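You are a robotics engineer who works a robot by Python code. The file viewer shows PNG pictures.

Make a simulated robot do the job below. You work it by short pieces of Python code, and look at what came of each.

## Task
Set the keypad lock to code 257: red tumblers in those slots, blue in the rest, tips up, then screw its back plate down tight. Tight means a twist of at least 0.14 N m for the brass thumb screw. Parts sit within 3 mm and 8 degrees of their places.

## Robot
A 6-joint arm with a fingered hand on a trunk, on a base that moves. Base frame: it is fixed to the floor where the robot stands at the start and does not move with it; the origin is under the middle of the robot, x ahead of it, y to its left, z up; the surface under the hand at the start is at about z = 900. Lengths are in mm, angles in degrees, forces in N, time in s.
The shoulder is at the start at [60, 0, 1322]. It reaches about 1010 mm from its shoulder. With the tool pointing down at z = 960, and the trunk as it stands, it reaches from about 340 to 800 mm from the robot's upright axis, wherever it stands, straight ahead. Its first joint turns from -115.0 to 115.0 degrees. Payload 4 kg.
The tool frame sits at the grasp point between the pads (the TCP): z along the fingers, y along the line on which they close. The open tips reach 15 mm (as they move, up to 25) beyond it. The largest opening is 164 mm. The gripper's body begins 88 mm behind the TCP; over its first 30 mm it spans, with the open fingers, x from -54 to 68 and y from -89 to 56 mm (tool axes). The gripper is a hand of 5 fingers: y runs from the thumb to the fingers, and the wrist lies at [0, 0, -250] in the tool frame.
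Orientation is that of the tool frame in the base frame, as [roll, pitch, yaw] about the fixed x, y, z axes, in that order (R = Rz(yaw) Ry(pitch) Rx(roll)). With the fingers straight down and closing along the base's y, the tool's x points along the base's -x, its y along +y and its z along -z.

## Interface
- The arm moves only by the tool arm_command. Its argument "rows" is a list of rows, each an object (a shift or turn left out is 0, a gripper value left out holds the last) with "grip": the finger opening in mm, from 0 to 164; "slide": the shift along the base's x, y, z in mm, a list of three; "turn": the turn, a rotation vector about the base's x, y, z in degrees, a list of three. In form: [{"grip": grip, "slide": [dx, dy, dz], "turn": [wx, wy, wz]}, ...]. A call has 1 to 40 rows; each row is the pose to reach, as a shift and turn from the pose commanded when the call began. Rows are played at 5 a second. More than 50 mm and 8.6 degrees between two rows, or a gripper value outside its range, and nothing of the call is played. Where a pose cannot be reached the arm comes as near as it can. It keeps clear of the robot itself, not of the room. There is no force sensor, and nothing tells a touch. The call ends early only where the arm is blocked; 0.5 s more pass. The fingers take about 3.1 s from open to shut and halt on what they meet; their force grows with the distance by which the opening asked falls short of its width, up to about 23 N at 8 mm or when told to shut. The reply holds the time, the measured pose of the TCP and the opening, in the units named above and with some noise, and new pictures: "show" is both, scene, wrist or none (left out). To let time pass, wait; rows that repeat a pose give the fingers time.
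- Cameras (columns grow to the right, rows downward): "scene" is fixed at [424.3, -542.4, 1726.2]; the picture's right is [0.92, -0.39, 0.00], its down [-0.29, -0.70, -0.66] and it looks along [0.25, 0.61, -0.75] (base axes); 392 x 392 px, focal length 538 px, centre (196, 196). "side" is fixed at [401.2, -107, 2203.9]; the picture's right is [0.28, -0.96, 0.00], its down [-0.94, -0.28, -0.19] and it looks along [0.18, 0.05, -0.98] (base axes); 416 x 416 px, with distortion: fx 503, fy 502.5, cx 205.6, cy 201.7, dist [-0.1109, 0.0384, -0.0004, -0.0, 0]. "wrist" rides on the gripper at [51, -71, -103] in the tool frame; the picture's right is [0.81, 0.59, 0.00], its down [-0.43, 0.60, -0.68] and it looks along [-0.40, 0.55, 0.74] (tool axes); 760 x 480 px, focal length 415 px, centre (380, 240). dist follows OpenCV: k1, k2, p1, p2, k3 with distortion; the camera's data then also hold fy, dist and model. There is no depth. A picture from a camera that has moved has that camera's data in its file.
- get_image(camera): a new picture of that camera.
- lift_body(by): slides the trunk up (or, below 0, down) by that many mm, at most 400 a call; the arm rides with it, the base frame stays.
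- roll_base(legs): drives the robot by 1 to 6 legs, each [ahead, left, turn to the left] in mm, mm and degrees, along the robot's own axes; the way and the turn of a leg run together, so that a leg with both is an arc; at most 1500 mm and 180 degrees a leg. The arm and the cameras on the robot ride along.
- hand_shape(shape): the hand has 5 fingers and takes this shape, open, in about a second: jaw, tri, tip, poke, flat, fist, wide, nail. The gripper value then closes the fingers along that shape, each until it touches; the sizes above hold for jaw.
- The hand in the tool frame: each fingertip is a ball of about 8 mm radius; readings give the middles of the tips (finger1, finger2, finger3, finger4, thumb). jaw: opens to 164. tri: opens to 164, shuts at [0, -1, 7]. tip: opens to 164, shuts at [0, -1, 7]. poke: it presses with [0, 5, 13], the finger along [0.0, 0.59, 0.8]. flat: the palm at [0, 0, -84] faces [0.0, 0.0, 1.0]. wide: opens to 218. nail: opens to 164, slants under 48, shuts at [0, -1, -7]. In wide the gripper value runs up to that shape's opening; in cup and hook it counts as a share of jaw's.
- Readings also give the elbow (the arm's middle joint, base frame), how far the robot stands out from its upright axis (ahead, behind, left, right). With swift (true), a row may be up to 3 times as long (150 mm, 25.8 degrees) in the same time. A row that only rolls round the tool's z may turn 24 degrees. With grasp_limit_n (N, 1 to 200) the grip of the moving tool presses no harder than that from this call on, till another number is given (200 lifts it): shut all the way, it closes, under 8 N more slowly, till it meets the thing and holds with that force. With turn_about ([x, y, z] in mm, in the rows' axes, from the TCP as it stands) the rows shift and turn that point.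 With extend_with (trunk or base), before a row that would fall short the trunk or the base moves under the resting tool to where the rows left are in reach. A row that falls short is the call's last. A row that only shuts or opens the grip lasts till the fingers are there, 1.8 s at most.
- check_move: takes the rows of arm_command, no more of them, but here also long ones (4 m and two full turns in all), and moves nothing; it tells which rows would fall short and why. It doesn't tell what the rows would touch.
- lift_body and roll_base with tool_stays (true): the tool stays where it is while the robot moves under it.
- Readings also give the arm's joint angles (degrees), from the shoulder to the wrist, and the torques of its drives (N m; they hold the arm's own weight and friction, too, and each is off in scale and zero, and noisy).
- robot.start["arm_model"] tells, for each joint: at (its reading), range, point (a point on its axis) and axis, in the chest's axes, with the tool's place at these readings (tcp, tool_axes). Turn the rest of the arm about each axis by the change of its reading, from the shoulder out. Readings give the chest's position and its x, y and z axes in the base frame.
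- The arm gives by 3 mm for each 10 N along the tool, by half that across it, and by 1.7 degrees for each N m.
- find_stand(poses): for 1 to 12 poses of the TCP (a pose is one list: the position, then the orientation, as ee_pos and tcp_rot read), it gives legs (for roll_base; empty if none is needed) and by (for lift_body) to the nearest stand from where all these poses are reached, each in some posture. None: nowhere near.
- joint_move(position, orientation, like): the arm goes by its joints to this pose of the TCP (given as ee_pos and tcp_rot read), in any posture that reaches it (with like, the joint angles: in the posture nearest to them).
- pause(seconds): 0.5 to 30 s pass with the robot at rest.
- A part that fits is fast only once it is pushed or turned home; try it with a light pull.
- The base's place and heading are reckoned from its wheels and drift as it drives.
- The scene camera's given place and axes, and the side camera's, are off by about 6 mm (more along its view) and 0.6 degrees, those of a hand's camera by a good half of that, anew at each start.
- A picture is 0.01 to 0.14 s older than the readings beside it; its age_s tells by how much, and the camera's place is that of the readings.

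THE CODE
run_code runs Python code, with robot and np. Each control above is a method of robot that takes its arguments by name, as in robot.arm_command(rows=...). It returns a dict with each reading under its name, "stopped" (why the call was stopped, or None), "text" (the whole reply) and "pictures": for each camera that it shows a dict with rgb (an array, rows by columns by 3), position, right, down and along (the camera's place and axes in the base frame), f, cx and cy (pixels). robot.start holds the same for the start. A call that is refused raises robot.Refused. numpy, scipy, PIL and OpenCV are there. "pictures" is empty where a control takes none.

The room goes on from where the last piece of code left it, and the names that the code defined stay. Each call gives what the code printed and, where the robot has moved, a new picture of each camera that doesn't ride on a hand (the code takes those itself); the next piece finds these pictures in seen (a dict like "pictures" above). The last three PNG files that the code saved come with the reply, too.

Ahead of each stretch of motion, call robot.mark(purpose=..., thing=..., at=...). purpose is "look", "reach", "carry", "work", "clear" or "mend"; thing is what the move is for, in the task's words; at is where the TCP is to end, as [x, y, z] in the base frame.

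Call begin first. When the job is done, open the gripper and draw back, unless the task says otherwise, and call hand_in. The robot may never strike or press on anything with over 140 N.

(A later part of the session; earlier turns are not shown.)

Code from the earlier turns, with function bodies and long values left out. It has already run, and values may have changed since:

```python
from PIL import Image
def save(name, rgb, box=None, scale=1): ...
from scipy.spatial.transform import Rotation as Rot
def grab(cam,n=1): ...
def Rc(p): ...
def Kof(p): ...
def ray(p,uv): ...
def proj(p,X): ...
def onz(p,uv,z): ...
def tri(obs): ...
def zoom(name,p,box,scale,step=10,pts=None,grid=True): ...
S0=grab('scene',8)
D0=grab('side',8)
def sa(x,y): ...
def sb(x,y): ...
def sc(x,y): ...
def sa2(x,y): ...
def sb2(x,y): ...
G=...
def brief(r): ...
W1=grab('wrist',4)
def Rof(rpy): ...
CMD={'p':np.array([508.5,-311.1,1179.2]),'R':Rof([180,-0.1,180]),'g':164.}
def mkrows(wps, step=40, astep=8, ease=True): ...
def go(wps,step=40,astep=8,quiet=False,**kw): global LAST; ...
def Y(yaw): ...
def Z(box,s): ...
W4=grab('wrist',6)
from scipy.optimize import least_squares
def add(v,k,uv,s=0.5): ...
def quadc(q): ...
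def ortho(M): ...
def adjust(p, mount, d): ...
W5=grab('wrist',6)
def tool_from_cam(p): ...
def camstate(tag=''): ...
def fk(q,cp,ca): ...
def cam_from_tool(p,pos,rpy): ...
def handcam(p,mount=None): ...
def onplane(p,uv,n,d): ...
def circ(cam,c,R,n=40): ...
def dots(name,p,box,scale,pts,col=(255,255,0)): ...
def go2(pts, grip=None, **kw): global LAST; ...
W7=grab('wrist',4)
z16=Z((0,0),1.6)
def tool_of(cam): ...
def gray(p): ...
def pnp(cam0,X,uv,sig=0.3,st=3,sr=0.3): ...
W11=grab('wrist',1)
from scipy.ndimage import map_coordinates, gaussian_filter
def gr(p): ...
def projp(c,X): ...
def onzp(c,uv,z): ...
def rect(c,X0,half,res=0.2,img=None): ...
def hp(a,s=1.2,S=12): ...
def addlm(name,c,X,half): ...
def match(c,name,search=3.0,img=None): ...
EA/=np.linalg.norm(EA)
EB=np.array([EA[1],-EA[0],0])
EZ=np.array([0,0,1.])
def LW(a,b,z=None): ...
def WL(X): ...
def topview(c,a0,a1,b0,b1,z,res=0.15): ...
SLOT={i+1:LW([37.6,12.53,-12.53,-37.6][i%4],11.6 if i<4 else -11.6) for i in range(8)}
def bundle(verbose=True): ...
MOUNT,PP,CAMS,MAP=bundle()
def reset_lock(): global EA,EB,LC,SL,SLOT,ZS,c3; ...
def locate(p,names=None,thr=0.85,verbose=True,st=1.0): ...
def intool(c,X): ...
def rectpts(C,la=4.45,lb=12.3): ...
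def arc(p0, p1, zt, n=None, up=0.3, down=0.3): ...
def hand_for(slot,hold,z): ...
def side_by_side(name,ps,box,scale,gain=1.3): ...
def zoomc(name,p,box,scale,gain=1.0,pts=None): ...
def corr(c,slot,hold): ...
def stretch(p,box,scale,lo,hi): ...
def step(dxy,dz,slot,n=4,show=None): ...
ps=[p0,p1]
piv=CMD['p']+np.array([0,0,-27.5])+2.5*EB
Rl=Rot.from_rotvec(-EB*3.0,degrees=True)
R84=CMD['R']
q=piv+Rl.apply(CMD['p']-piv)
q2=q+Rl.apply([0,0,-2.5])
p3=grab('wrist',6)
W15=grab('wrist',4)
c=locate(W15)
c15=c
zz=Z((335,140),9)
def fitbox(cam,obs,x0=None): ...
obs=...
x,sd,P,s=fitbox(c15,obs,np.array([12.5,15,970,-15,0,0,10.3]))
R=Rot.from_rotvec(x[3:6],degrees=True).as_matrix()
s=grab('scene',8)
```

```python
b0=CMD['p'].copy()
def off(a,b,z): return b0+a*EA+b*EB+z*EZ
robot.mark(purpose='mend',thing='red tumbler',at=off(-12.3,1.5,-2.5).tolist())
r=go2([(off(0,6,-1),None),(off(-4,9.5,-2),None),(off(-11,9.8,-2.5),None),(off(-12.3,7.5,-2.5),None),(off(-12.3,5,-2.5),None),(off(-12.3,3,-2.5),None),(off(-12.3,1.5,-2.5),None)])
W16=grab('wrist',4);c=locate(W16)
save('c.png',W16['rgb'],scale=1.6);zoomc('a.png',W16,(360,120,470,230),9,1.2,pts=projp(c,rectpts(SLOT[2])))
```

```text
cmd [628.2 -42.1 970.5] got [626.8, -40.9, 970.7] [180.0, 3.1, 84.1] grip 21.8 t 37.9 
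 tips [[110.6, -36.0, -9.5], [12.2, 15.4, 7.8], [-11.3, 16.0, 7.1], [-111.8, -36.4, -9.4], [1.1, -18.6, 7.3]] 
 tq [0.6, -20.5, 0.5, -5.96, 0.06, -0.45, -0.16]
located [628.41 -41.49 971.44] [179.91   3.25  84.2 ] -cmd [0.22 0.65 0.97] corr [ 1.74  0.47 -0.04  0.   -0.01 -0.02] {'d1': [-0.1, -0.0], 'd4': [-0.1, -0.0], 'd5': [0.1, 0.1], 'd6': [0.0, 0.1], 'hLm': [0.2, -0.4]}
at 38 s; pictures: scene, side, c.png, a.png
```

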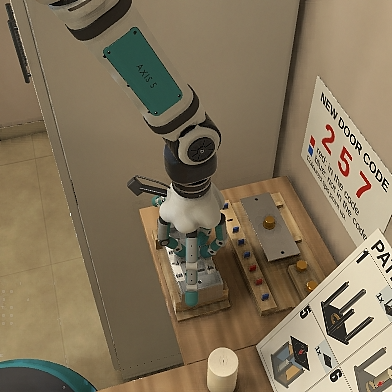

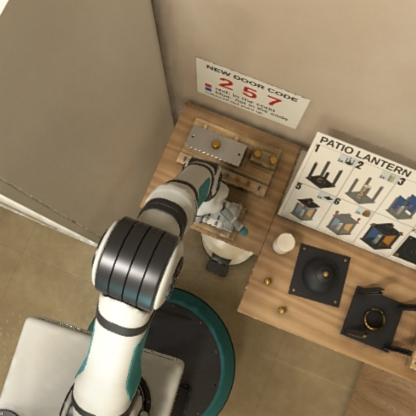

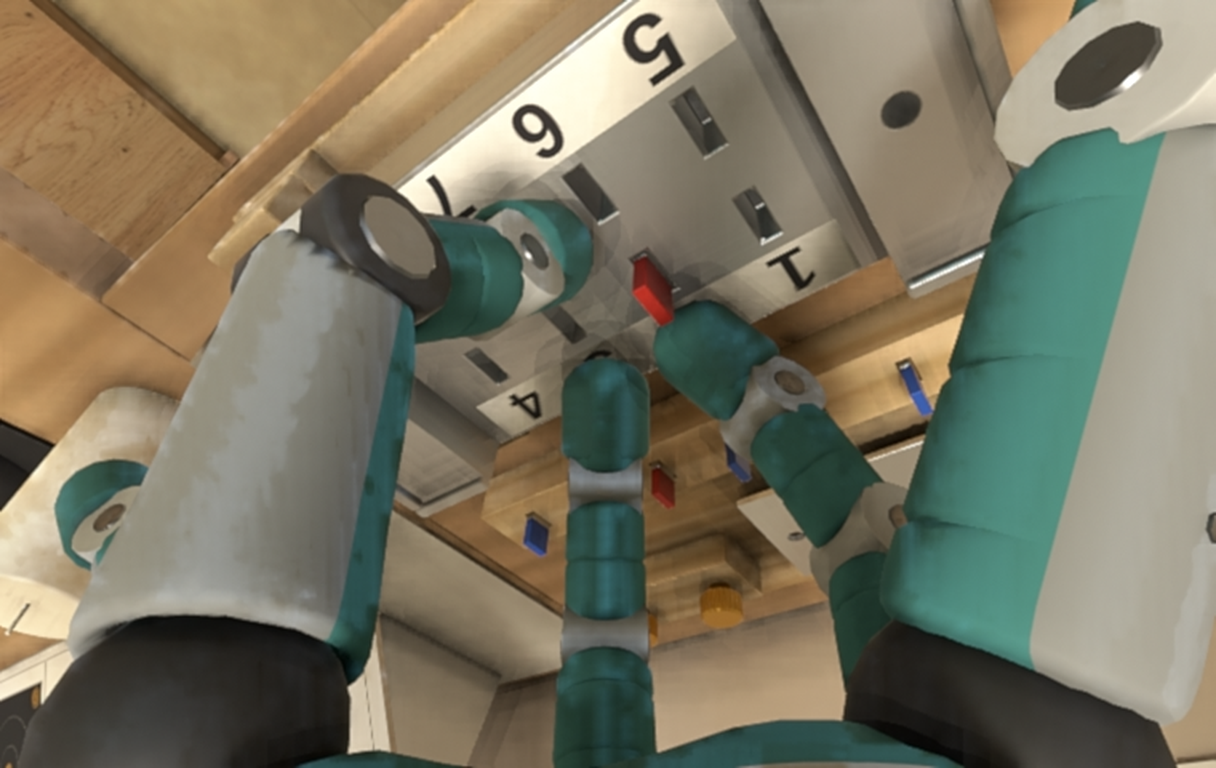

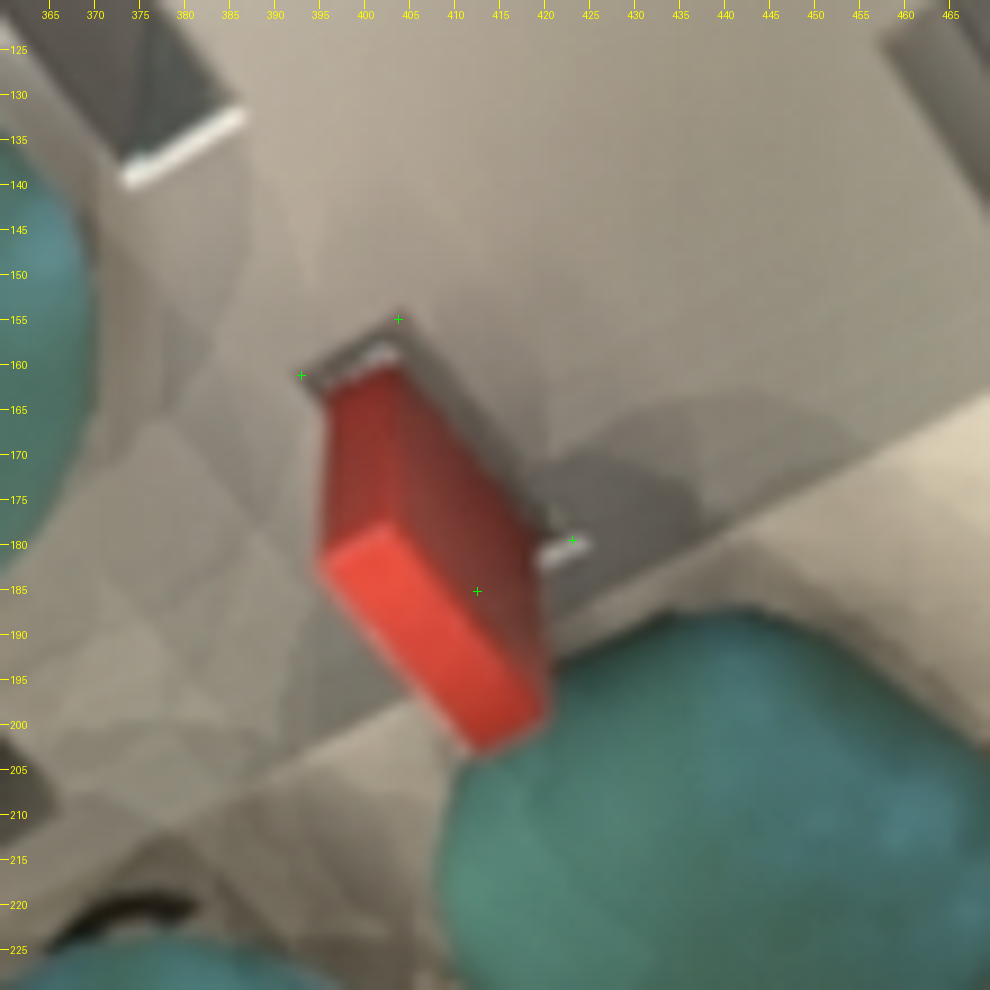

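```python
zz=Z((360,120),9)
obs=[((-1,-1,0),zz(315,570)),((1,-1,0),zz(388,522)),((1,1,0),zz(553,715)),((-1,1,0),zz(482,760)),((-1,-1,'r'),zz(324,398)),((1,-1,'r'),zz(400,362))]
x,sd,P,s=fitbox(c,obs,np.array([12.5,11.6,960,0,0,0,10.3]));print(x.round(2),sd.round(2),s.fun.round(1))
cc=quadc([o[1] for o in obs[:4]])
for z in (958,959,960,961,962): print(z,WL(onzp(c,cc,z)).round(2))
s=grab('scene',8);zoom('b.png',s,(165,215,225,275),14)
```

```text
[ 1.2520e+01  1.1330e+01  9.6171e+02 -6.0000e-02 -1.2000e+00 -6.8000e-01  1.0240e+01] [0.5  0.74 1.18 1.01 0.93 0.77 0.28] [ 0.7 -1.7 -0.4  1.1 -0.2  1.9  0.7 -1.1  1.1  0.2 -1.8 -0.3  0.  -0.2 -0.2 -0.2]
958 [ 10.93  13.7  958.  ]
959 [ 11.35  13.06 959.  ]
960 [ 11.78  12.41 960.  ]
961 [ 12.2   11.77 961.  ]
962 [ 12.63  11.12 962.  ]
at 38 s; pictures: b.png
```

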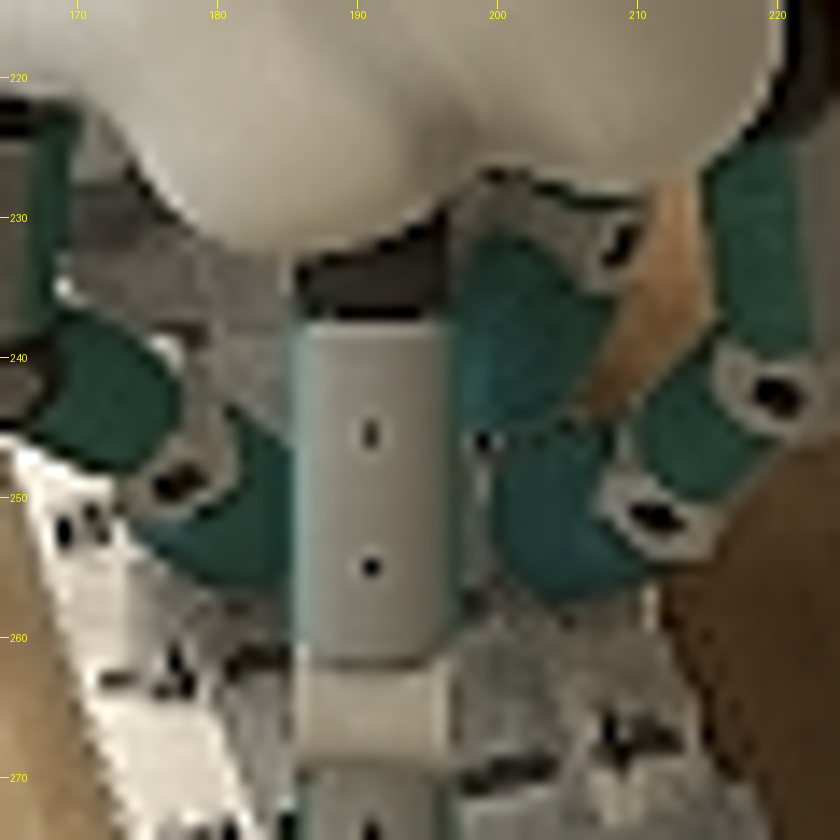

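```python
def edgepts(p,p0,p1,n=25,w=4):
    im=gaussian_filter(gr(p),0.6);p0=np.array(p0,float);p1=np.array(p1,float);d=(p1-p0)/np.linalg.norm(p1-p0);nn=np.array([-d[1],d[0]]);out=[]
    ts=np.arange(-w,w+.01,0.1)
    for s in np.linspace(0,1,n):
        c=p0+(p1-p0)*s;v=map_coordinates(im,[c[1]+ts*nn[1],c[0]+ts*nn[0]],order=1);g=np.abs(np.gradient(gaussian_filter(v,4)));out.append(c+ts[g.argmax()]*nn)
    return np.array(out)
zoom('a.png',S0,(0,0,330,392),3,step=20)
zoom('b.png',D0,(0,0,210,290),4,step=20)
im=zoom(None,W4,(560,0,760,300),3,step=20);im2=zoom(None,W7,(560,0,760,300),3,step=20);im3=zoom(None,W1,(280,280,480,480),3,step=20)
o=Image.new('RGB',(1200,900));o.paste(im,(0,0));o.paste(zoom(None,W5,(560,0,760,300),3,step=20),(600,0));o.save('c.png')
```

```text
at 38 s; pictures: a.png, b.png, c.png
```

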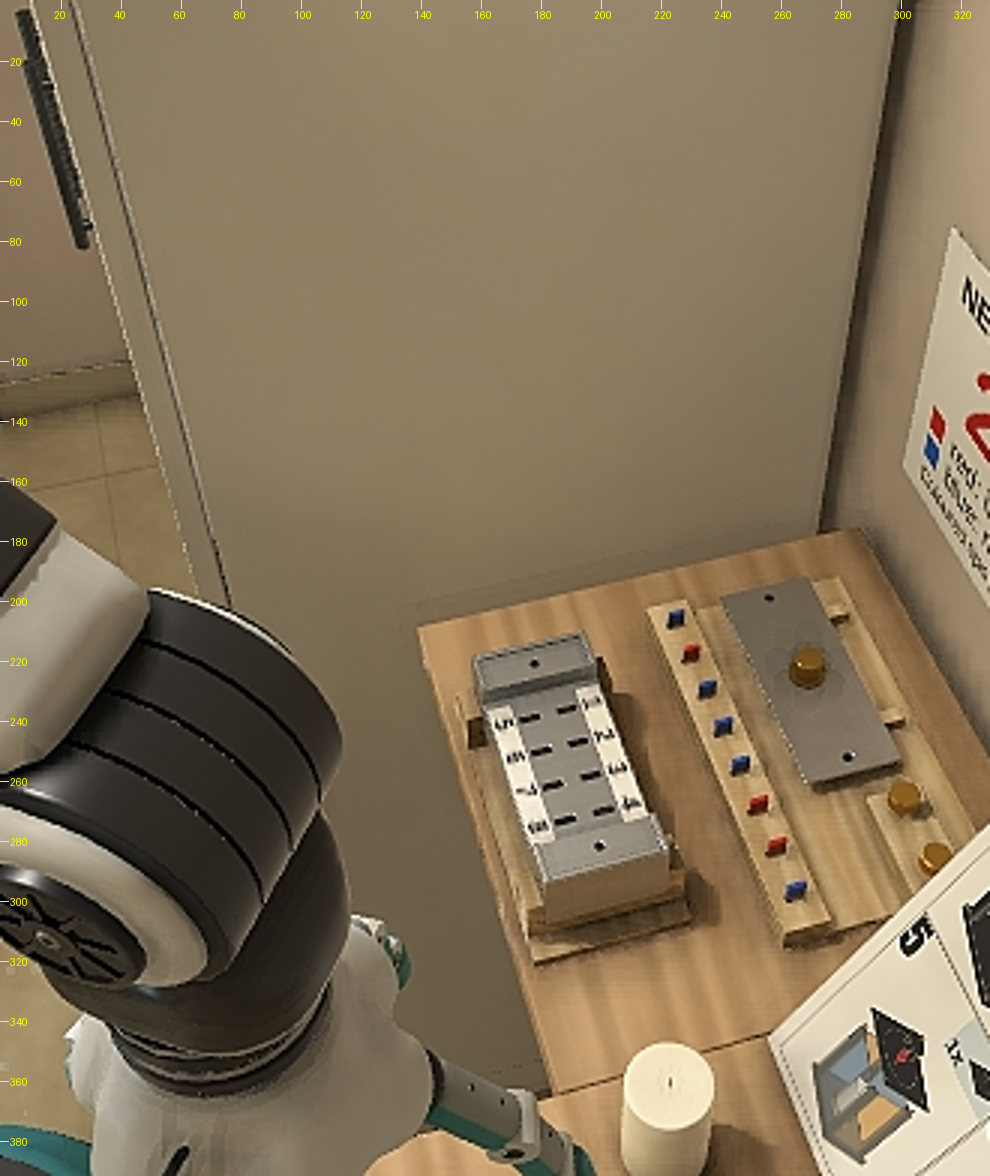

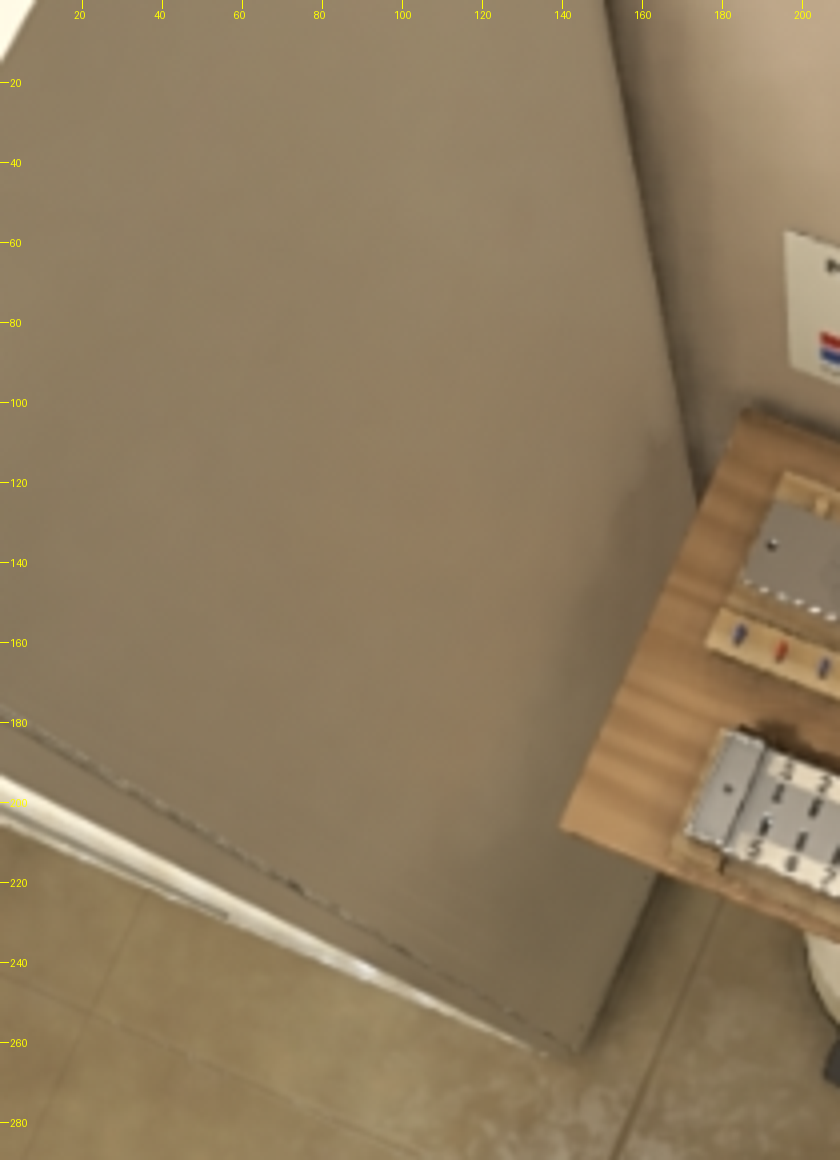

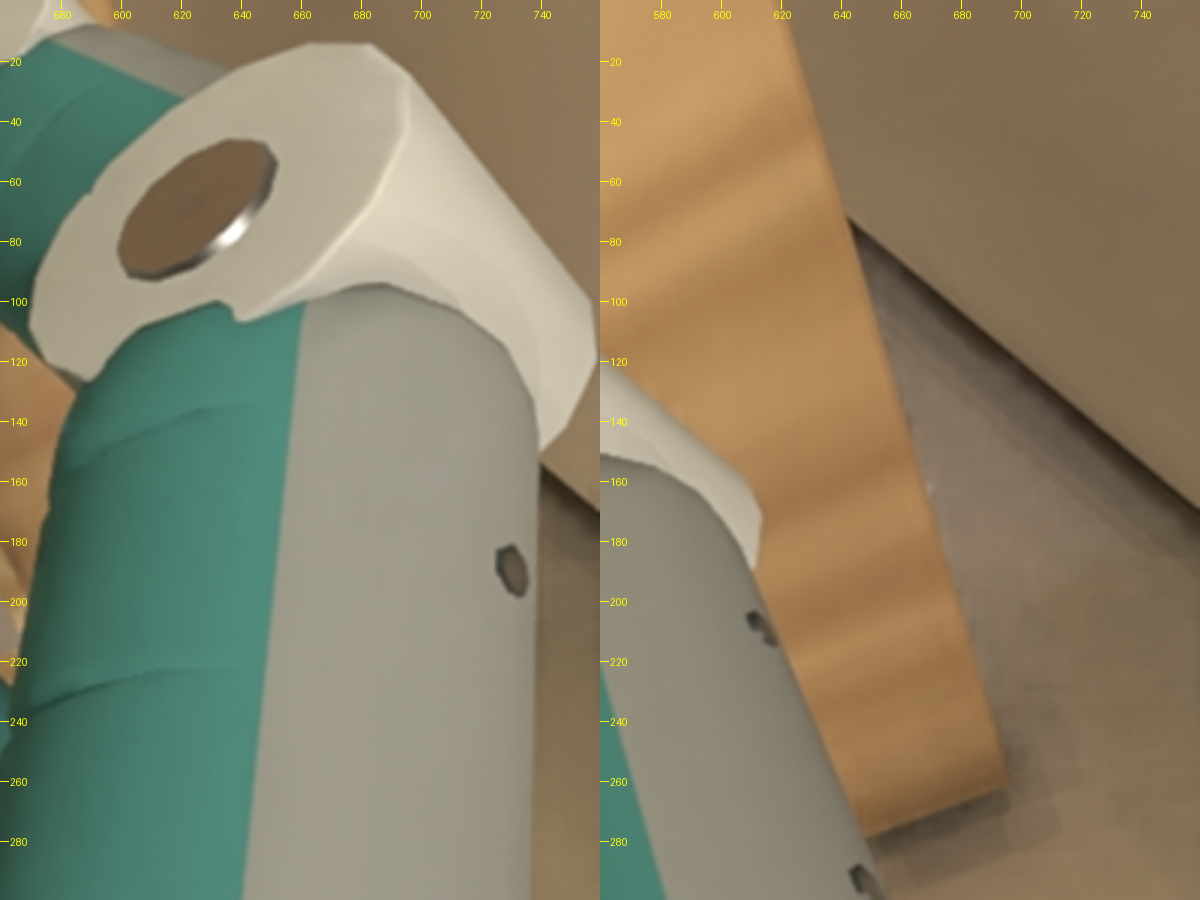

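```python
def vline(obs):
    A=[];b=[]
    for c,uv in obs:
        v=ray(c,np.array(uv,float)+(-PP if c['f']<450 else 0.5));n=np.array([-v[1],v[0]]);n/=np.linalg.norm(n);A.append(n);b.append(n@c['position'][:2])
    x=np.linalg.lstsq(np.array(A),np.array(b),rcond=None)[0];return WL(np.r_[x,0]).round(1),(np.array(A)@x-b).round(1)
cS,cD=CAMS['S0'],CAMS['D0'];zs_=Z((0,0),3);zd_=Z((0,0),4);zw_=Z((360,0),3)
print('cab far',vline([(cS,zs_(817,532)),(cS,zs_(895,0)),(cD,zd_(698,505)),(cD,zd_(604,0)),(CAMS['W5'],zw_(846,215)),(CAMS['W5'],zw_(1199,508))]))
print('cab near',vline([(cS,zs_(230,603)),(cS,zs_(71,0)),(cD,zd_(0,708)),(cD,zd_(400,948))]))
print('t0',WL(MAP['t0']).round(1),'t7',WL(MAP['t7']).round(1),'knob',WL(MAP['knob']).round(1),'sc',WL(MAP['sc1']).round(1),WL(MAP['sc2']).round(1),'pL',WL(MAP['pL']).round(1),WL(MAP['pR']).round(1))
for k,(a,b) in G.items():
    X,r=tri([(cS,a+0.5),(cD,b+0.5)]);print(k,WL(X).round(0),r)
print('postBL',WL(tri([(CAMS['W2'],np.array([332,216.])),(CAMS['W3'],z16(382,502)),(CAMS['W1'],np.array([311,170.]))])[0]).round(1))
for k in ['t%d'%i for i in range(8)]: print(k,WL(MAP[k]).round(2))
```

```text
cab far (array([219. , 258.8,   0. ]), array([ 0.9, -1.2,  0.8,  0.4, -0.5, -0.4]))
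cab near (array([ 218. , -170.2,    0. ]), array([ 0.2, -0.2,  0.9, -0.9]))
t0 [104.7 104.9 930.8] t7 [-104.7  104.7  930.8] knob [ 43.1 172.2 931.6] sc [-68.3 187.6 933.6] [-112.2  187.4  933.4] pL [110.3 172.7 916. ] [-23.5 172.  916.5]
tabFL [168. -54. 899.] [array([-0.3,  0.1]), array([ 0.1, -0.2])]
tabBL [168. 265. 896.] [array([-0.3,  0.1]), array([ 0.1, -0.2])]
signTL [ 135.  269. 1176.] [array([-0.2,  0. ]), array([ 0.1, -0.1])]
signBL [134. 267. 992.] [array([-0.2,  0. ]), array([ 0.1, -0.1])]
postTL [-175.  213. 1162.] [array([-0.2,  0. ]), array([ 0.1, -0.1])]
postBL [-175.   64.  902.] [array([ 0.7, -0.2]), array([-0.2,  0.4])]
candle [-214.  -10.  978.] [array([ 0.6, -0.2]), array([-0.2,  0.4])]
postBL [-175.7   63.5  902.9]
t0 [104.7  104.88 930.8 ]
t1 [ 74.69 105.11 930.83]
t2 [ 44.79 104.97 930.81]
t3 [ 14.79 105.08 930.83]
t4 [-14.89 104.97 930.83]
t5 [-44.79 104.58 930.81]
t6 [-74.65 104.71 930.81]
t7 [-104.71  104.7   930.82]
at 38 s; pictures: none, as the robot has not moved
```

```python
OFFR=np.array([0.1,0.75,0.5]);OFFL=np.array([0.05,0.75,1.5])
def Rh(dyaw=0,pitch=0): return Rot.from_rotvec(-EB*pitch,degrees=True)*Rot.from_rotvec(EZ*dyaw,degrees=True)*R84
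def tcp_for(X,tl,dyaw=0,pitch=0):
    # command for the TCP such that world point X lies at tool coords tl
    B=np.array([EA,EB,-EZ]).T
    Q=(Rot.from_rotvec(-EB*pitch,degrees=True)*Rot.from_rotvec(EZ*dyaw,degrees=True)).as_matrix()@B
    return np.array(X)-Q@np.array(tl)
from scipy.interpolate import PchipInterpolator
def flow(pts,Rend=None,vmax=30,rot=(0.15,0.8),tail=()):
    # smooth path through pts from the commanded pose; eased speed
    P=np.array([CMD['p']]+[np.array(p,float) for p in pts]);s=np.r_[0,np.cumsum(np.linalg.norm(np.diff(P,axis=0),axis=1))]
    f=PchipInterpolator(s,P);n=max(3,int(np.ceil(s[-1]*1.5/vmax)))
    R0=CMD['R'];rv=np.zeros(3) if Rend is None else (Rend*R0.inv()).as_rotvec(degrees=True)
    n=max(n,int(np.ceil(np.linalg.norm(rv)*1.5/(rot[1]-rot[0])/8)))
    out=[]
    for i in range(1,n+1):
        t=i/n;e=t*t*(3-2*t);w=np.clip((e-rot[0])/(rot[1]-rot[0]),0,1)
        out.append((f(e*s[-1]),Rot.from_rotvec(rv*w,degrees=True)*R0))
    return out+[(np.array(q,float),None) for q in tail]
GX,GY,GZ=-0.6,6.2,6.8
def to_rack(k,dyaw=0,gy=None,colour='blue'):
    g=tcp_for(MAP[k],[GX,gy or GY,GZ],dyaw)-OFFR
    robot.mark(purpose='reach',thing=colour+' tumbler',at=g.tolist())
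    p=CMD['p'];h=g+[0,0,13]
    mid1=p+0.12*(h-p);mid1[2]=990;mid2=p+0.8*(h-p);mid2[2]=986
    r=go2(flow([np.r_[p[:2],max(p[2]+4,984)],mid1,mid2,np.r_[h[:2],968],h],Rh(dyaw)))
    w=grab('wrist',3);c=locate(w);print(k,'in tool',intool(c,MAP[k]).round(2));return g,w,c
def toppts(X): return np.array([X+sa*1.5*EA+sb*5.4*EB for sa,sb in ((-1,-1),(1,-1),(1,1),(-1,1))])
g,w,c=to_rack('t2')
save('c.png',w['rgb'],scale=1.6);zoomc('a.png',w,(335,140,445,245),9,1.2,pts=projp(c,toppts(MAP['t2'])))
```

```text
cmd [720.3  -8.1 950.1] got [720.6, -7.8, 949.8] [180.0, 0.1, 84.1] grip 21.8 t 39.7 
 tips [[110.6, -36.0, -9.5], [12.2, 15.4, 7.8], [-11.3, 16.0, 7.1], [-111.8, -36.4, -9.4], [1.1, -18.6, 7.3]] 
 tq [1.43, -23.97, 0.5, -6.55, 0.23, -0.46, -0.26]
located [720.43  -8.22 950.4 ] [179.93   0.22  84.09] -cmd [ 0.09 -0.14  0.3 ] corr [-0.03  0.02  0.73 -0.01  0.    0.04] {'d1': [-0.0, -0.0], 'd2': [-0.0, -0.0], 'd3': [-0.0, 0.0], 'd4': [0.1, 0.1]}
t2 in tool [ 0.37  6.09 19.6 ]
at 40 s; pictures: scene, side, c.png, a.png
```

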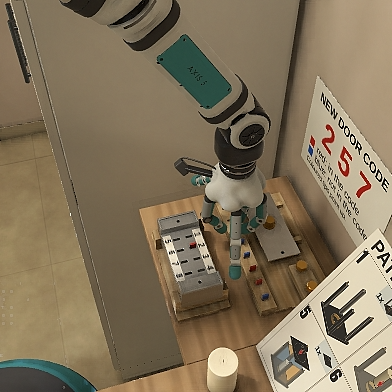

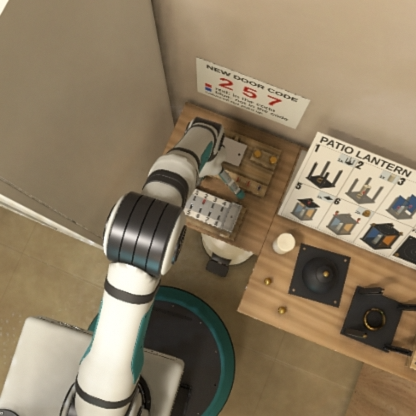

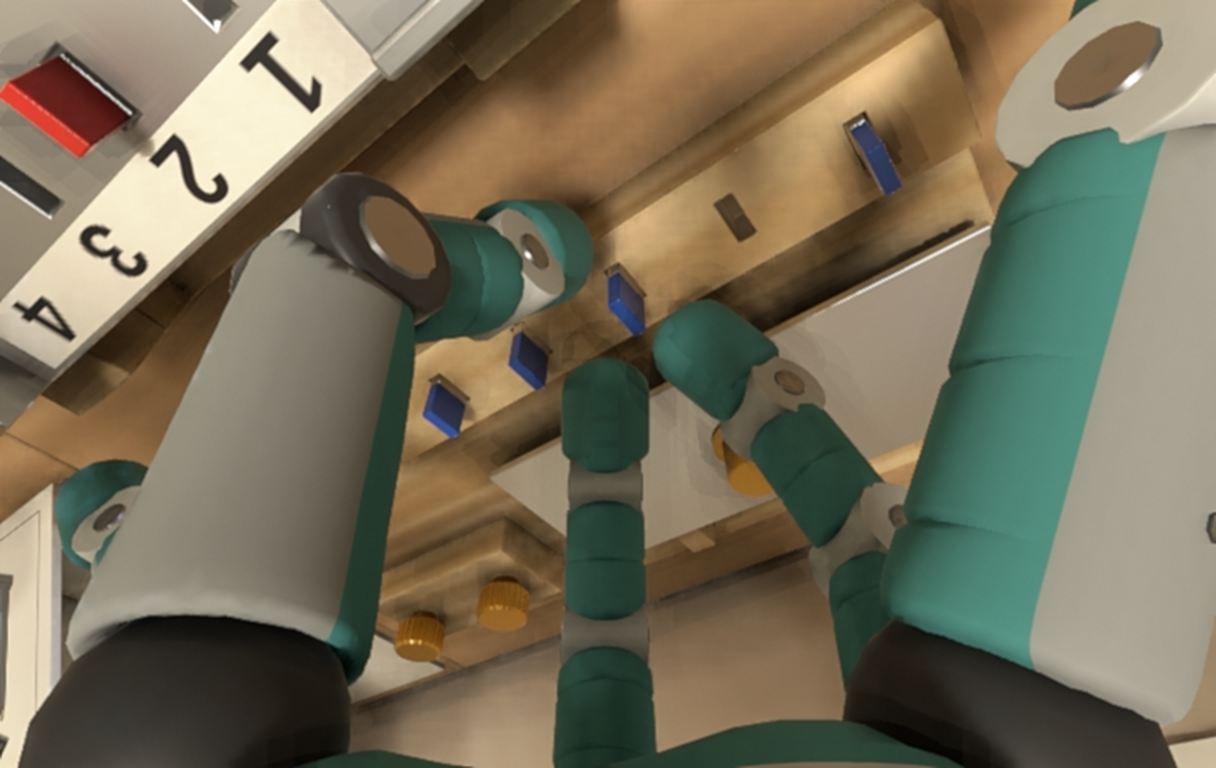

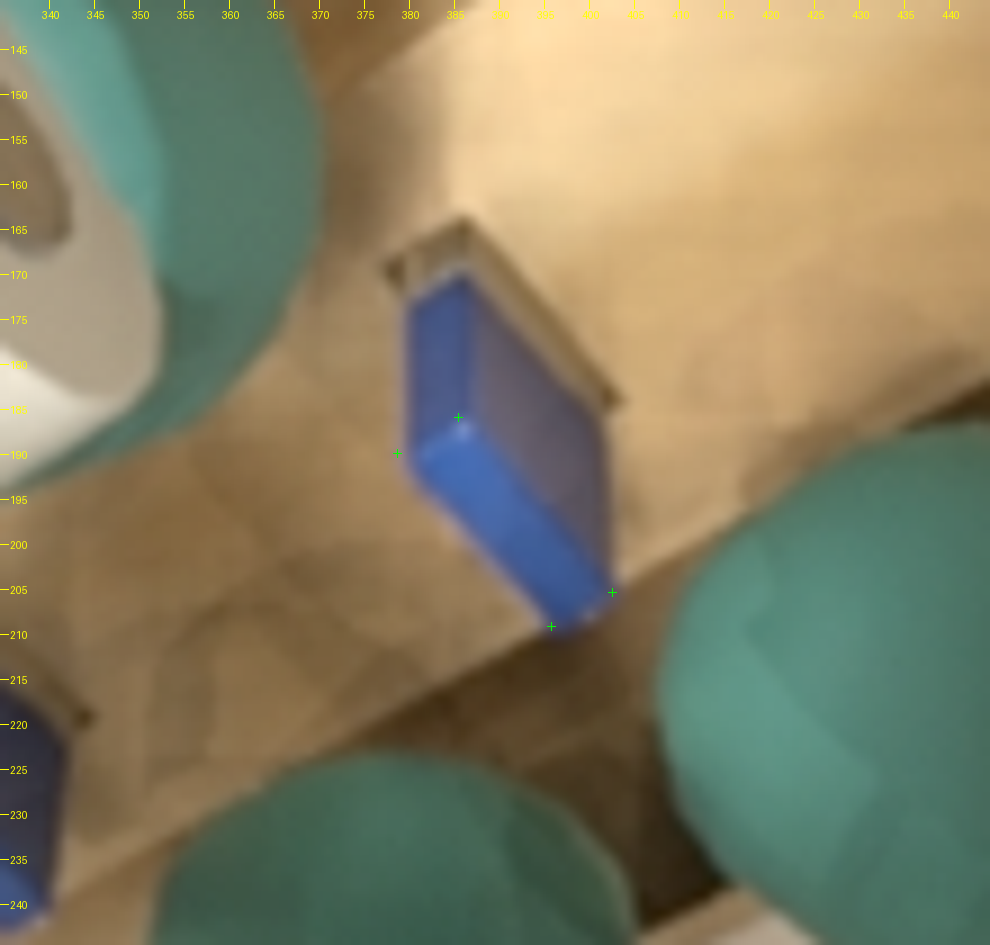

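```python
def axes_now(c):
    tp,Rt=tool_of(c);return Rt
def pinch(k,c,gy=None,force=5,gain=0.8):
    Rt=axes_now(c);e=intool(c,MAP[k])-np.array([GX,gy or GY,GZ]);d=Rt@(e*np.array([gain,gain,1]))
    q=CMD['p']+d
    r=go2([(np.r_[q[:2],q[2]+7],None),(np.r_[q[:2],q[2]+2],None),(q,None)])
    w=grab('wrist',3);c=locate(w);e=intool(c,MAP[k]);print(k,'in tool',e.round(2))
    if abs(e[0]-GX)>0.9 or abs(e[1]-(gy or GY))>1.2 or abs(e[2]-GZ)>1.0: print('NOT CLOSED');return w,None,c
    r=go2([(q,None,0)],grasp_limit_n=force)
    w2=grab('wrist',3);c2=locate(w2);print(k,'slot in tool',intool(c2,MAP[k]).round(2));return w,w2,c2
cred=c;wred=w
wa,wb,c=pinch('t2',c)
side_by_side('a.png',[wa]+([wb] if wb else []),(360,150,425,250),9)
zoomc('b.png',wred,(0,15,100,110),9,1.0)
```

```text
cmd [720.3  -7.4 937.3] got [720.2, -6.9, 938.1] [180.0, 0.1, 84.1] grip 21.8 t 40.8 
 tips [[110.6, -36.0, -9.5], [12.2, 15.4, 7.8], [-11.3, 16.0, 7.1], [-111.8, -36.4, -9.4], [1.1, -18.6, 7.3]] 
 tq [1.57, -24.0, 0.24, -6.28, 0.15, -0.39, -0.23]
located [720.61  -6.67 938.68] [179.78   0.28  84.06] -cmd [0.27 0.68 1.38] corr [-0.28  0.73 -1.04  0.02  0.    0.02] {'d1': [-0.1, -0.0], 'd2': [0.0, -0.0], 'd3': [0.1, 0.1]}
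t2 in tool [-1.22  6.07  7.9 ]
NOT CLOSED
at 41 s; pictures: scene, side, a.png, b.png
```

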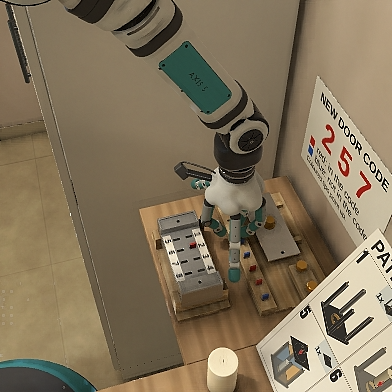

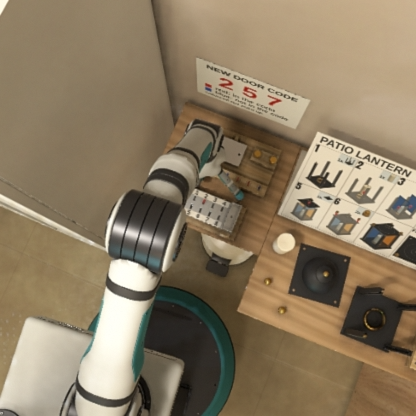

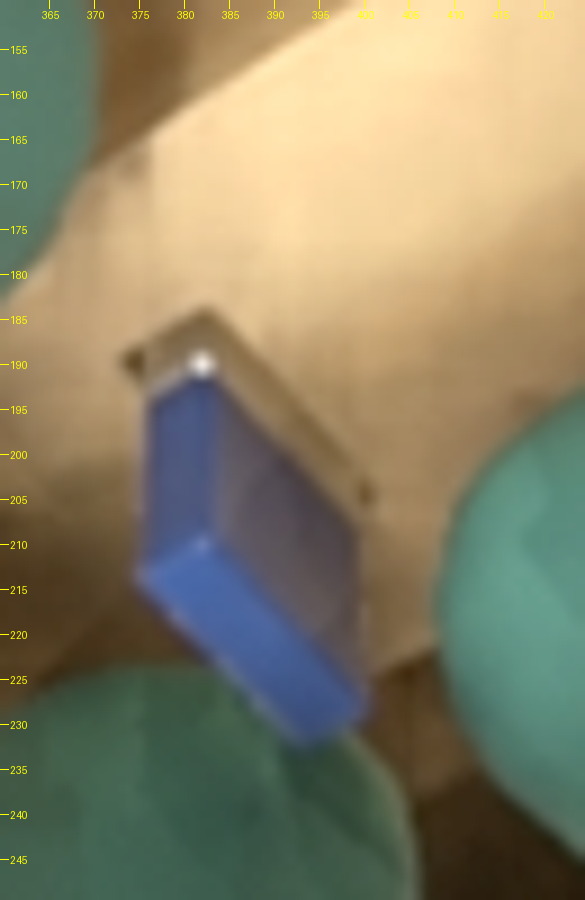

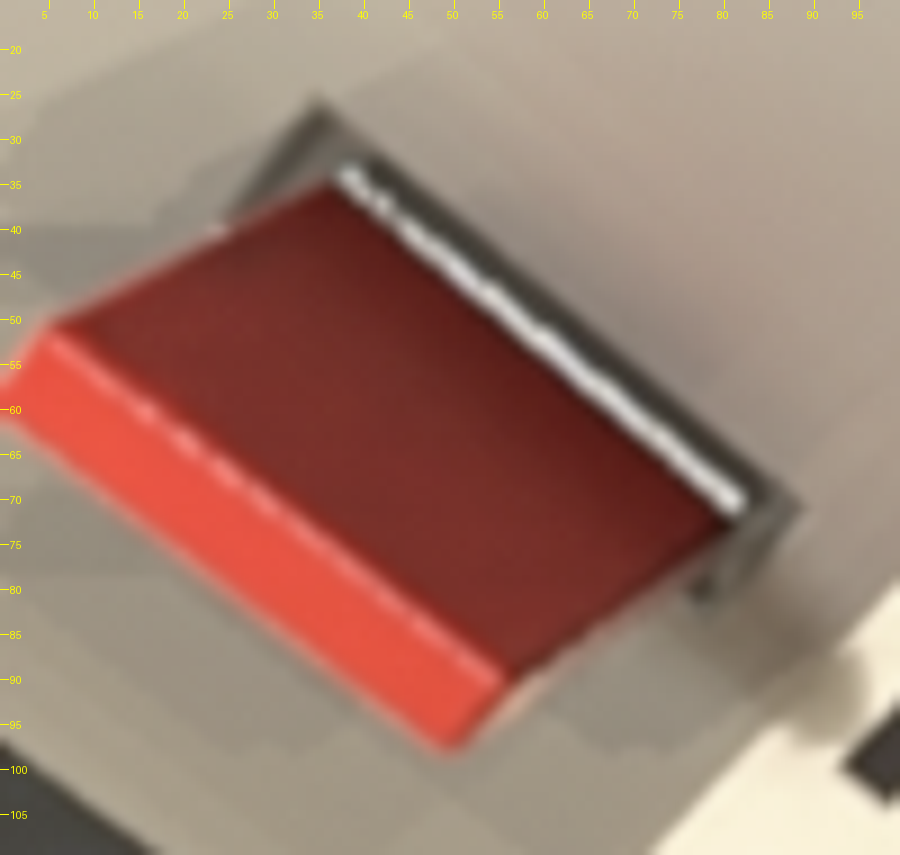

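```python
c16=locate(W16,verbose=False);za_=Z((360,120),9);zb_=Z((0,15),9)
for u,v in [((388,522),(45,322)),((553,715),(513,683)),((482,760),(451,760))]:
    X,rr=tri([(c16,za_(*u)-PP),(cred,zb_(*v)-PP)]);print(WL(X).round(2),rr)
q=CMD['p']-0.3*EA-0.8*EZ
r=go2([(q,None),(q,None,0)],grasp_limit_n=5)
wb=grab('wrist',4);c=locate(wb);print('rack slot in tool',intool(c,MAP['t2']).round(2))
side_by_side('a.png',[wa,wb,W11],(360,150,415,250),8)
```

```text
[ 13.58   6.5  960.71] [array([-0.1,  0.3]), array([ 0.1, -0.5])]
[ 13.72  17.29 960.71] [array([-0.1,  0.4]), array([ 0.2, -0.6])]
[ 10.53  17.4  960.95] [array([-0.1,  0.2]), array([ 0.1, -0.2])]
cmd [720.3  -7.6 936.5] got [718.9, -7.0, 936.7] [180.0, 0.1, 84.1] grip 2.2 t 42.5 
 tips [[103.6, -34.3, -3.2], [8.1, 7.1, 6.1], [-8.1, 7.1, 6.0], [-106.0, -33.9, -4.9], [-0.3, -3.5, 4.9]] 
 tq [1.31, -23.82, 0.56, -6.3, 0.13, -0.38, -0.23]
located [720.54  -7.61 937.74] [179.94   0.23  84.08] -cmd [0.24 0.04 1.24] corr [-1.59 -0.85 -0.44  0.01  0.01  0.01] {'d1': [-0.1, 0.0], 'd2': [0.0, -0.0], 'd3': [0.1, -0.0]}
rack slot in tool [-0.29  6.05  6.94]
at 42 s; pictures: scene, side, a.png
```

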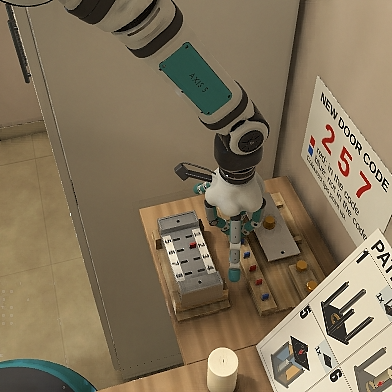

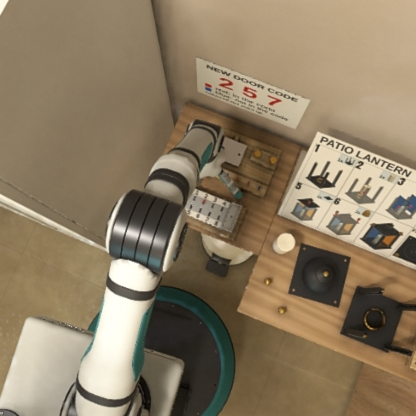

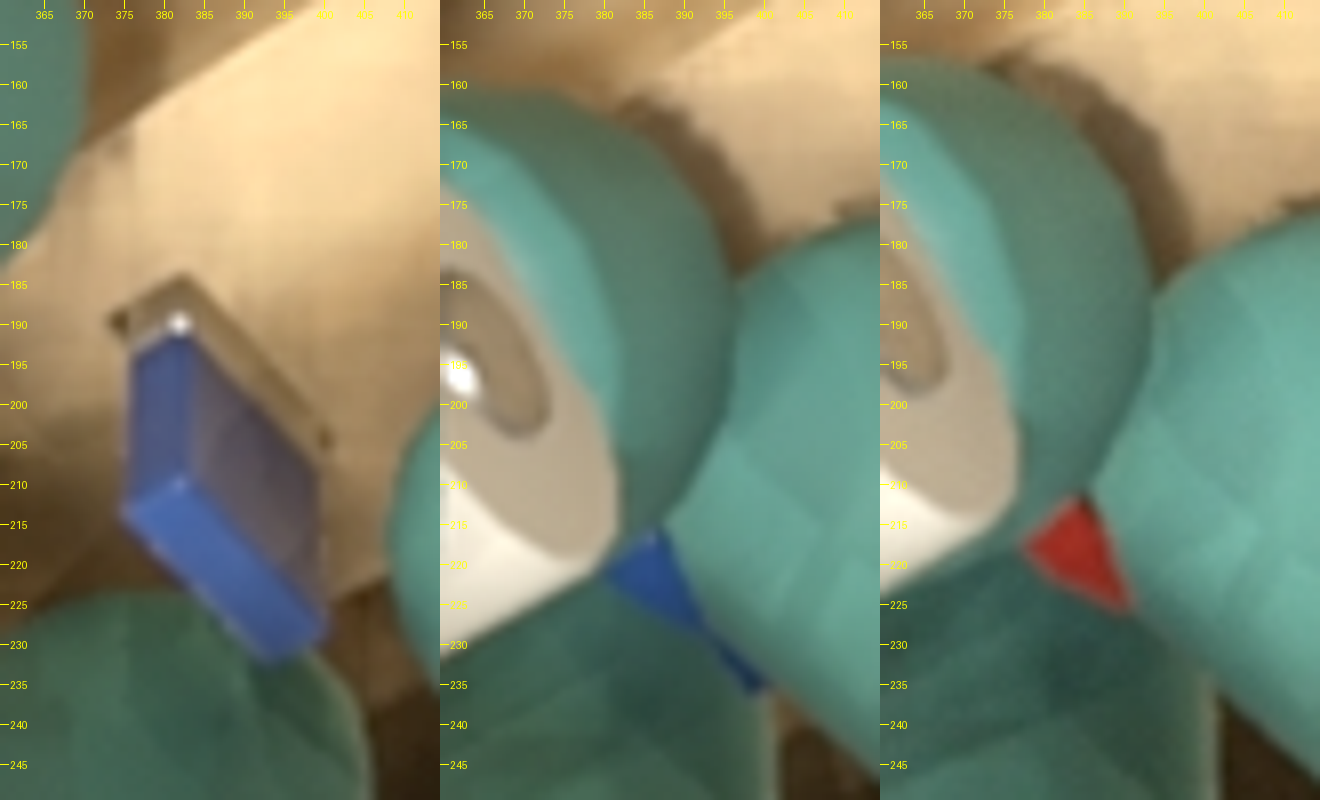

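```python
def carry(slot,hold,colour,zh=35.5,pitch=0):
    g=tcp_for(SLOT[slot],[hold[0],hold[1],zh],0,pitch)-OFFL
    robot.mark(purpose='carry',thing=colour+' tumbler',at=g.tolist())
    p=CMD['p'].copy();up=[(p+[0,0,dz],None) for dz in (4,11,20)]
    CMD['p']=p+[0,0,20]
    m1=p+0.1*(g-p);m1[2]=990;m2=p+0.5*(g-p);m2[2]=1003;m3=p+0.93*(g-p);m3[2]=1000
    rows=flow([np.r_[p[:2],972],m1,m2,m3,g+[0,0,7]],Rh(0,pitch),rot=(0.25,0.85),tail=[g+[0,0,2],g])
    CMD['p']=p
    r=go2(up+rows)
    w=grab('wrist',6);c=locate(w);print('slot in tool',intool(c,SLOT[slot]).round(2))
    tp,Rt=tool_of(c);print('parked',[WL(tp+Rt@(np.array(r['fingertips'][i])+[0,0,10.4])).round(1) for i in (0,3)])
    return w,c
HOLD=np.array([-0.5,6.8])
w,c=carry(3,HOLD,'blue')
side_by_side('a.png',[wb,w],(360,150,425,250),9);save('c.png',w['rgb'],scale=1.6)
```

```text
cmd [621.1 -55.8 983.8] got [621.8, -55.3, 983.9] [180.0, 0.1, 84.1] grip 3.8 t 45.4 
 tips [[93.2, -30.4, 3.1], [6.9, 6.1, 6.1], [-7.9, 7.2, 6.0], [-99.7, -33.7, -0.5], [-0.2, -5.2, 5.5]] 
 tq [0.5, -20.07, 0.54, -6.0, 0.08, -0.46, -0.15]
located [621.43 -55.62 984.13] [179.86   0.21  84.18] -cmd [0.32 0.16 0.31] corr [-0.45  0.23  1.36 -0.01  0.01  0.01] {'d1': [-0.0, 0.0], 'd2': [-0.1, -0.1], 'd6': [0.0, 0.1], 'd7': [0.0, -0.0], 'd8': [-0.1, 0.1], 'hLm': [0.3, -0.4]}
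slot in tool [ 0.2   6.39 34.33]
parked [array([ 80.6, -25.2, 970.2]), array([-112.3,  -28.7,  974.5])]
at 45 s; pictures: scene, side, a.png, c.png
```

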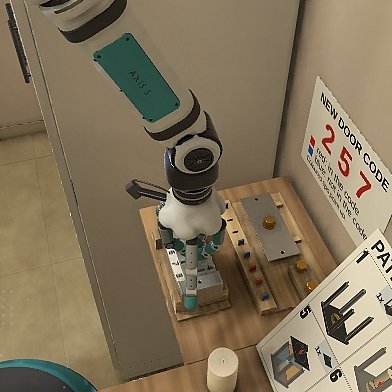

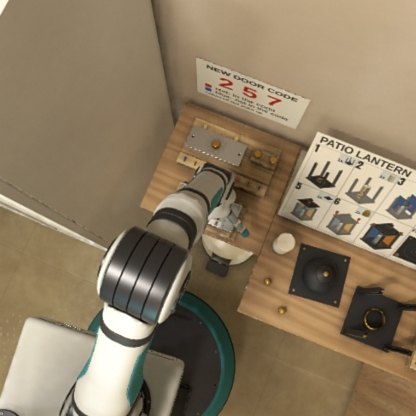

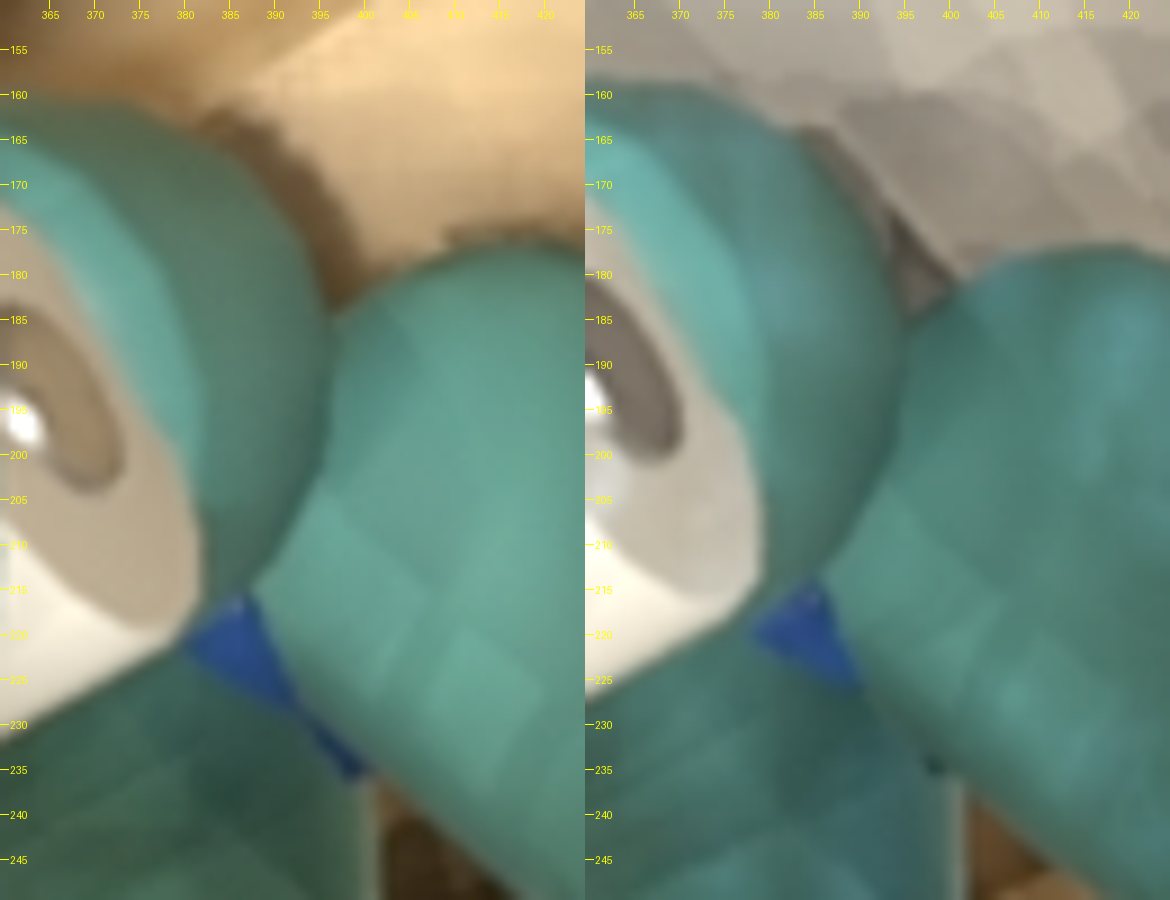

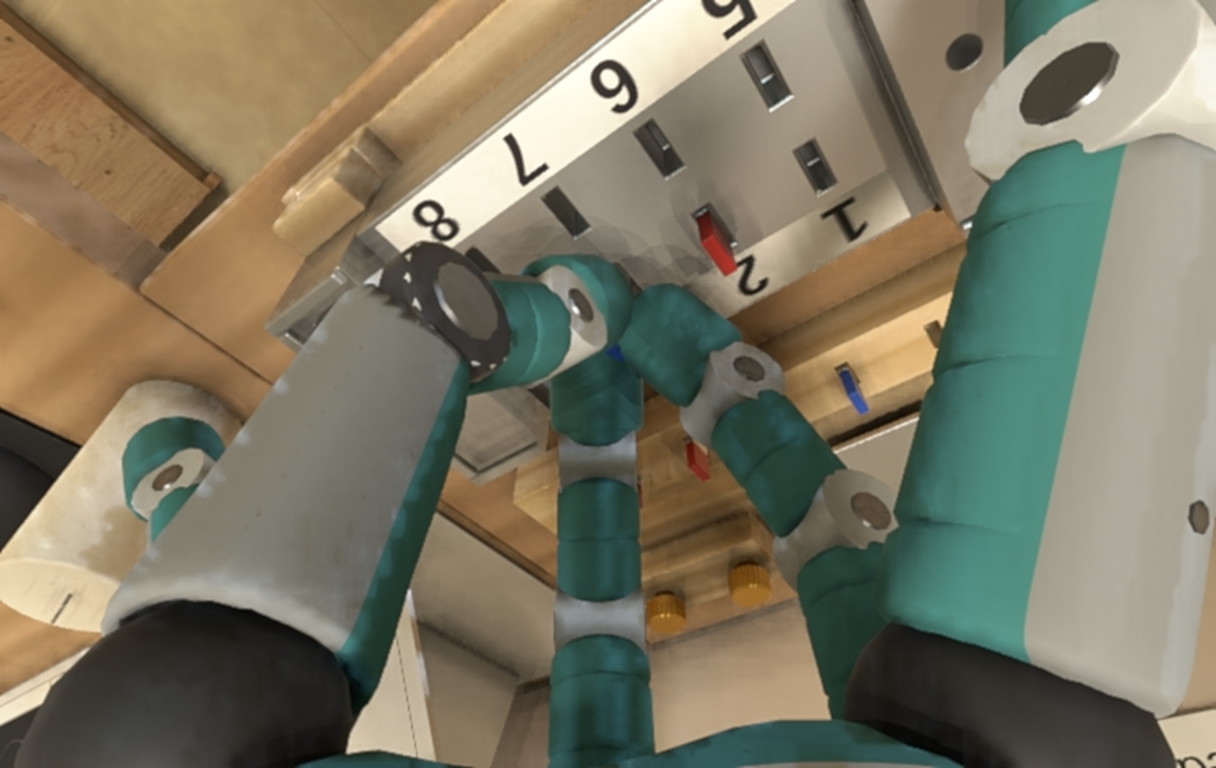

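```python
def insert(slot,c,hold,zend,pitch,pitch0=0,gain=0.5):
    tp,Rt=tool_of(c);e=intool(c,SLOT[slot]);d=e[:2]-hold
    o=tp-CMD['p']   # present true-minus-command
    o=o+(1-gain)*(d[0]*EA+d[1]*EB);o[2]=0.5*o[2]+0.6
    z0=e[2];rows=[]
    for s,pf in ((0.12,0),(0.4,0.35),(0.7,0.72),(1,1)):
        pt=pitch0+(pitch-pitch0)*pf
        rows.append((tcp_for(SLOT[slot],[hold[0]-0.08*(pt-pitch0),hold[1],z0+(zend-z0)*s],0,pt)-o,Rh(0,pt)))
    r=go2(rows)
    w=grab('wrist',4);c=locate(w);print('slot in tool',intool(c,SLOT[slot]).round(2))
    tp,Rt=tool_of(c);print('parked',[WL(tp+Rt@(np.array(r['fingertips'][i])+[0,0,10.4])).round(1) for i in (0,3)])
    return w,c
w0=w
w,c=insert(3,c,np.array([-0.7,6.6]),23.5,-4.5)
side_by_side('a.png',[w0,w],(360,150,425,250),9)
```

```text
cmd [620.9 -57.7 972.5] got [621.2, -55.6, 971.5] [180.0, -4.4, 83.9] grip 3.8 t 46.7 
 tips [[93.2, -30.4, 3.1], [6.9, 6.1, 6.1], [-7.9, 7.2, 6.0], [-99.7, -33.7, -0.5], [-0.2, -5.2, 5.5]] 
 tq [0.68, -19.88, 0.24, -5.22, 0.14, -0.42, -0.2]
located [620.91 -57.28 973.76] [179.93  -4.31  83.99] -cmd [0.01 0.38 1.24] corr [-0.42 -0.14 -0.29 -0.01  0.03  0.03] {'d1': [-0.1, -0.0], 'd2': [-0.1, -0.2], 'd6': [-0.0, 0.2], 'd7': [0.0, 0.1], 'hLm': [0.9, -0.5]}
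slot in tool [-1.000e-02  6.790e+00  2.402e+01]
parked [array([ 79.8, -25.2, 967.3]), array([-112.8,  -29.4,  956.3])]
at 47 s; pictures: scene, side, a.png
```

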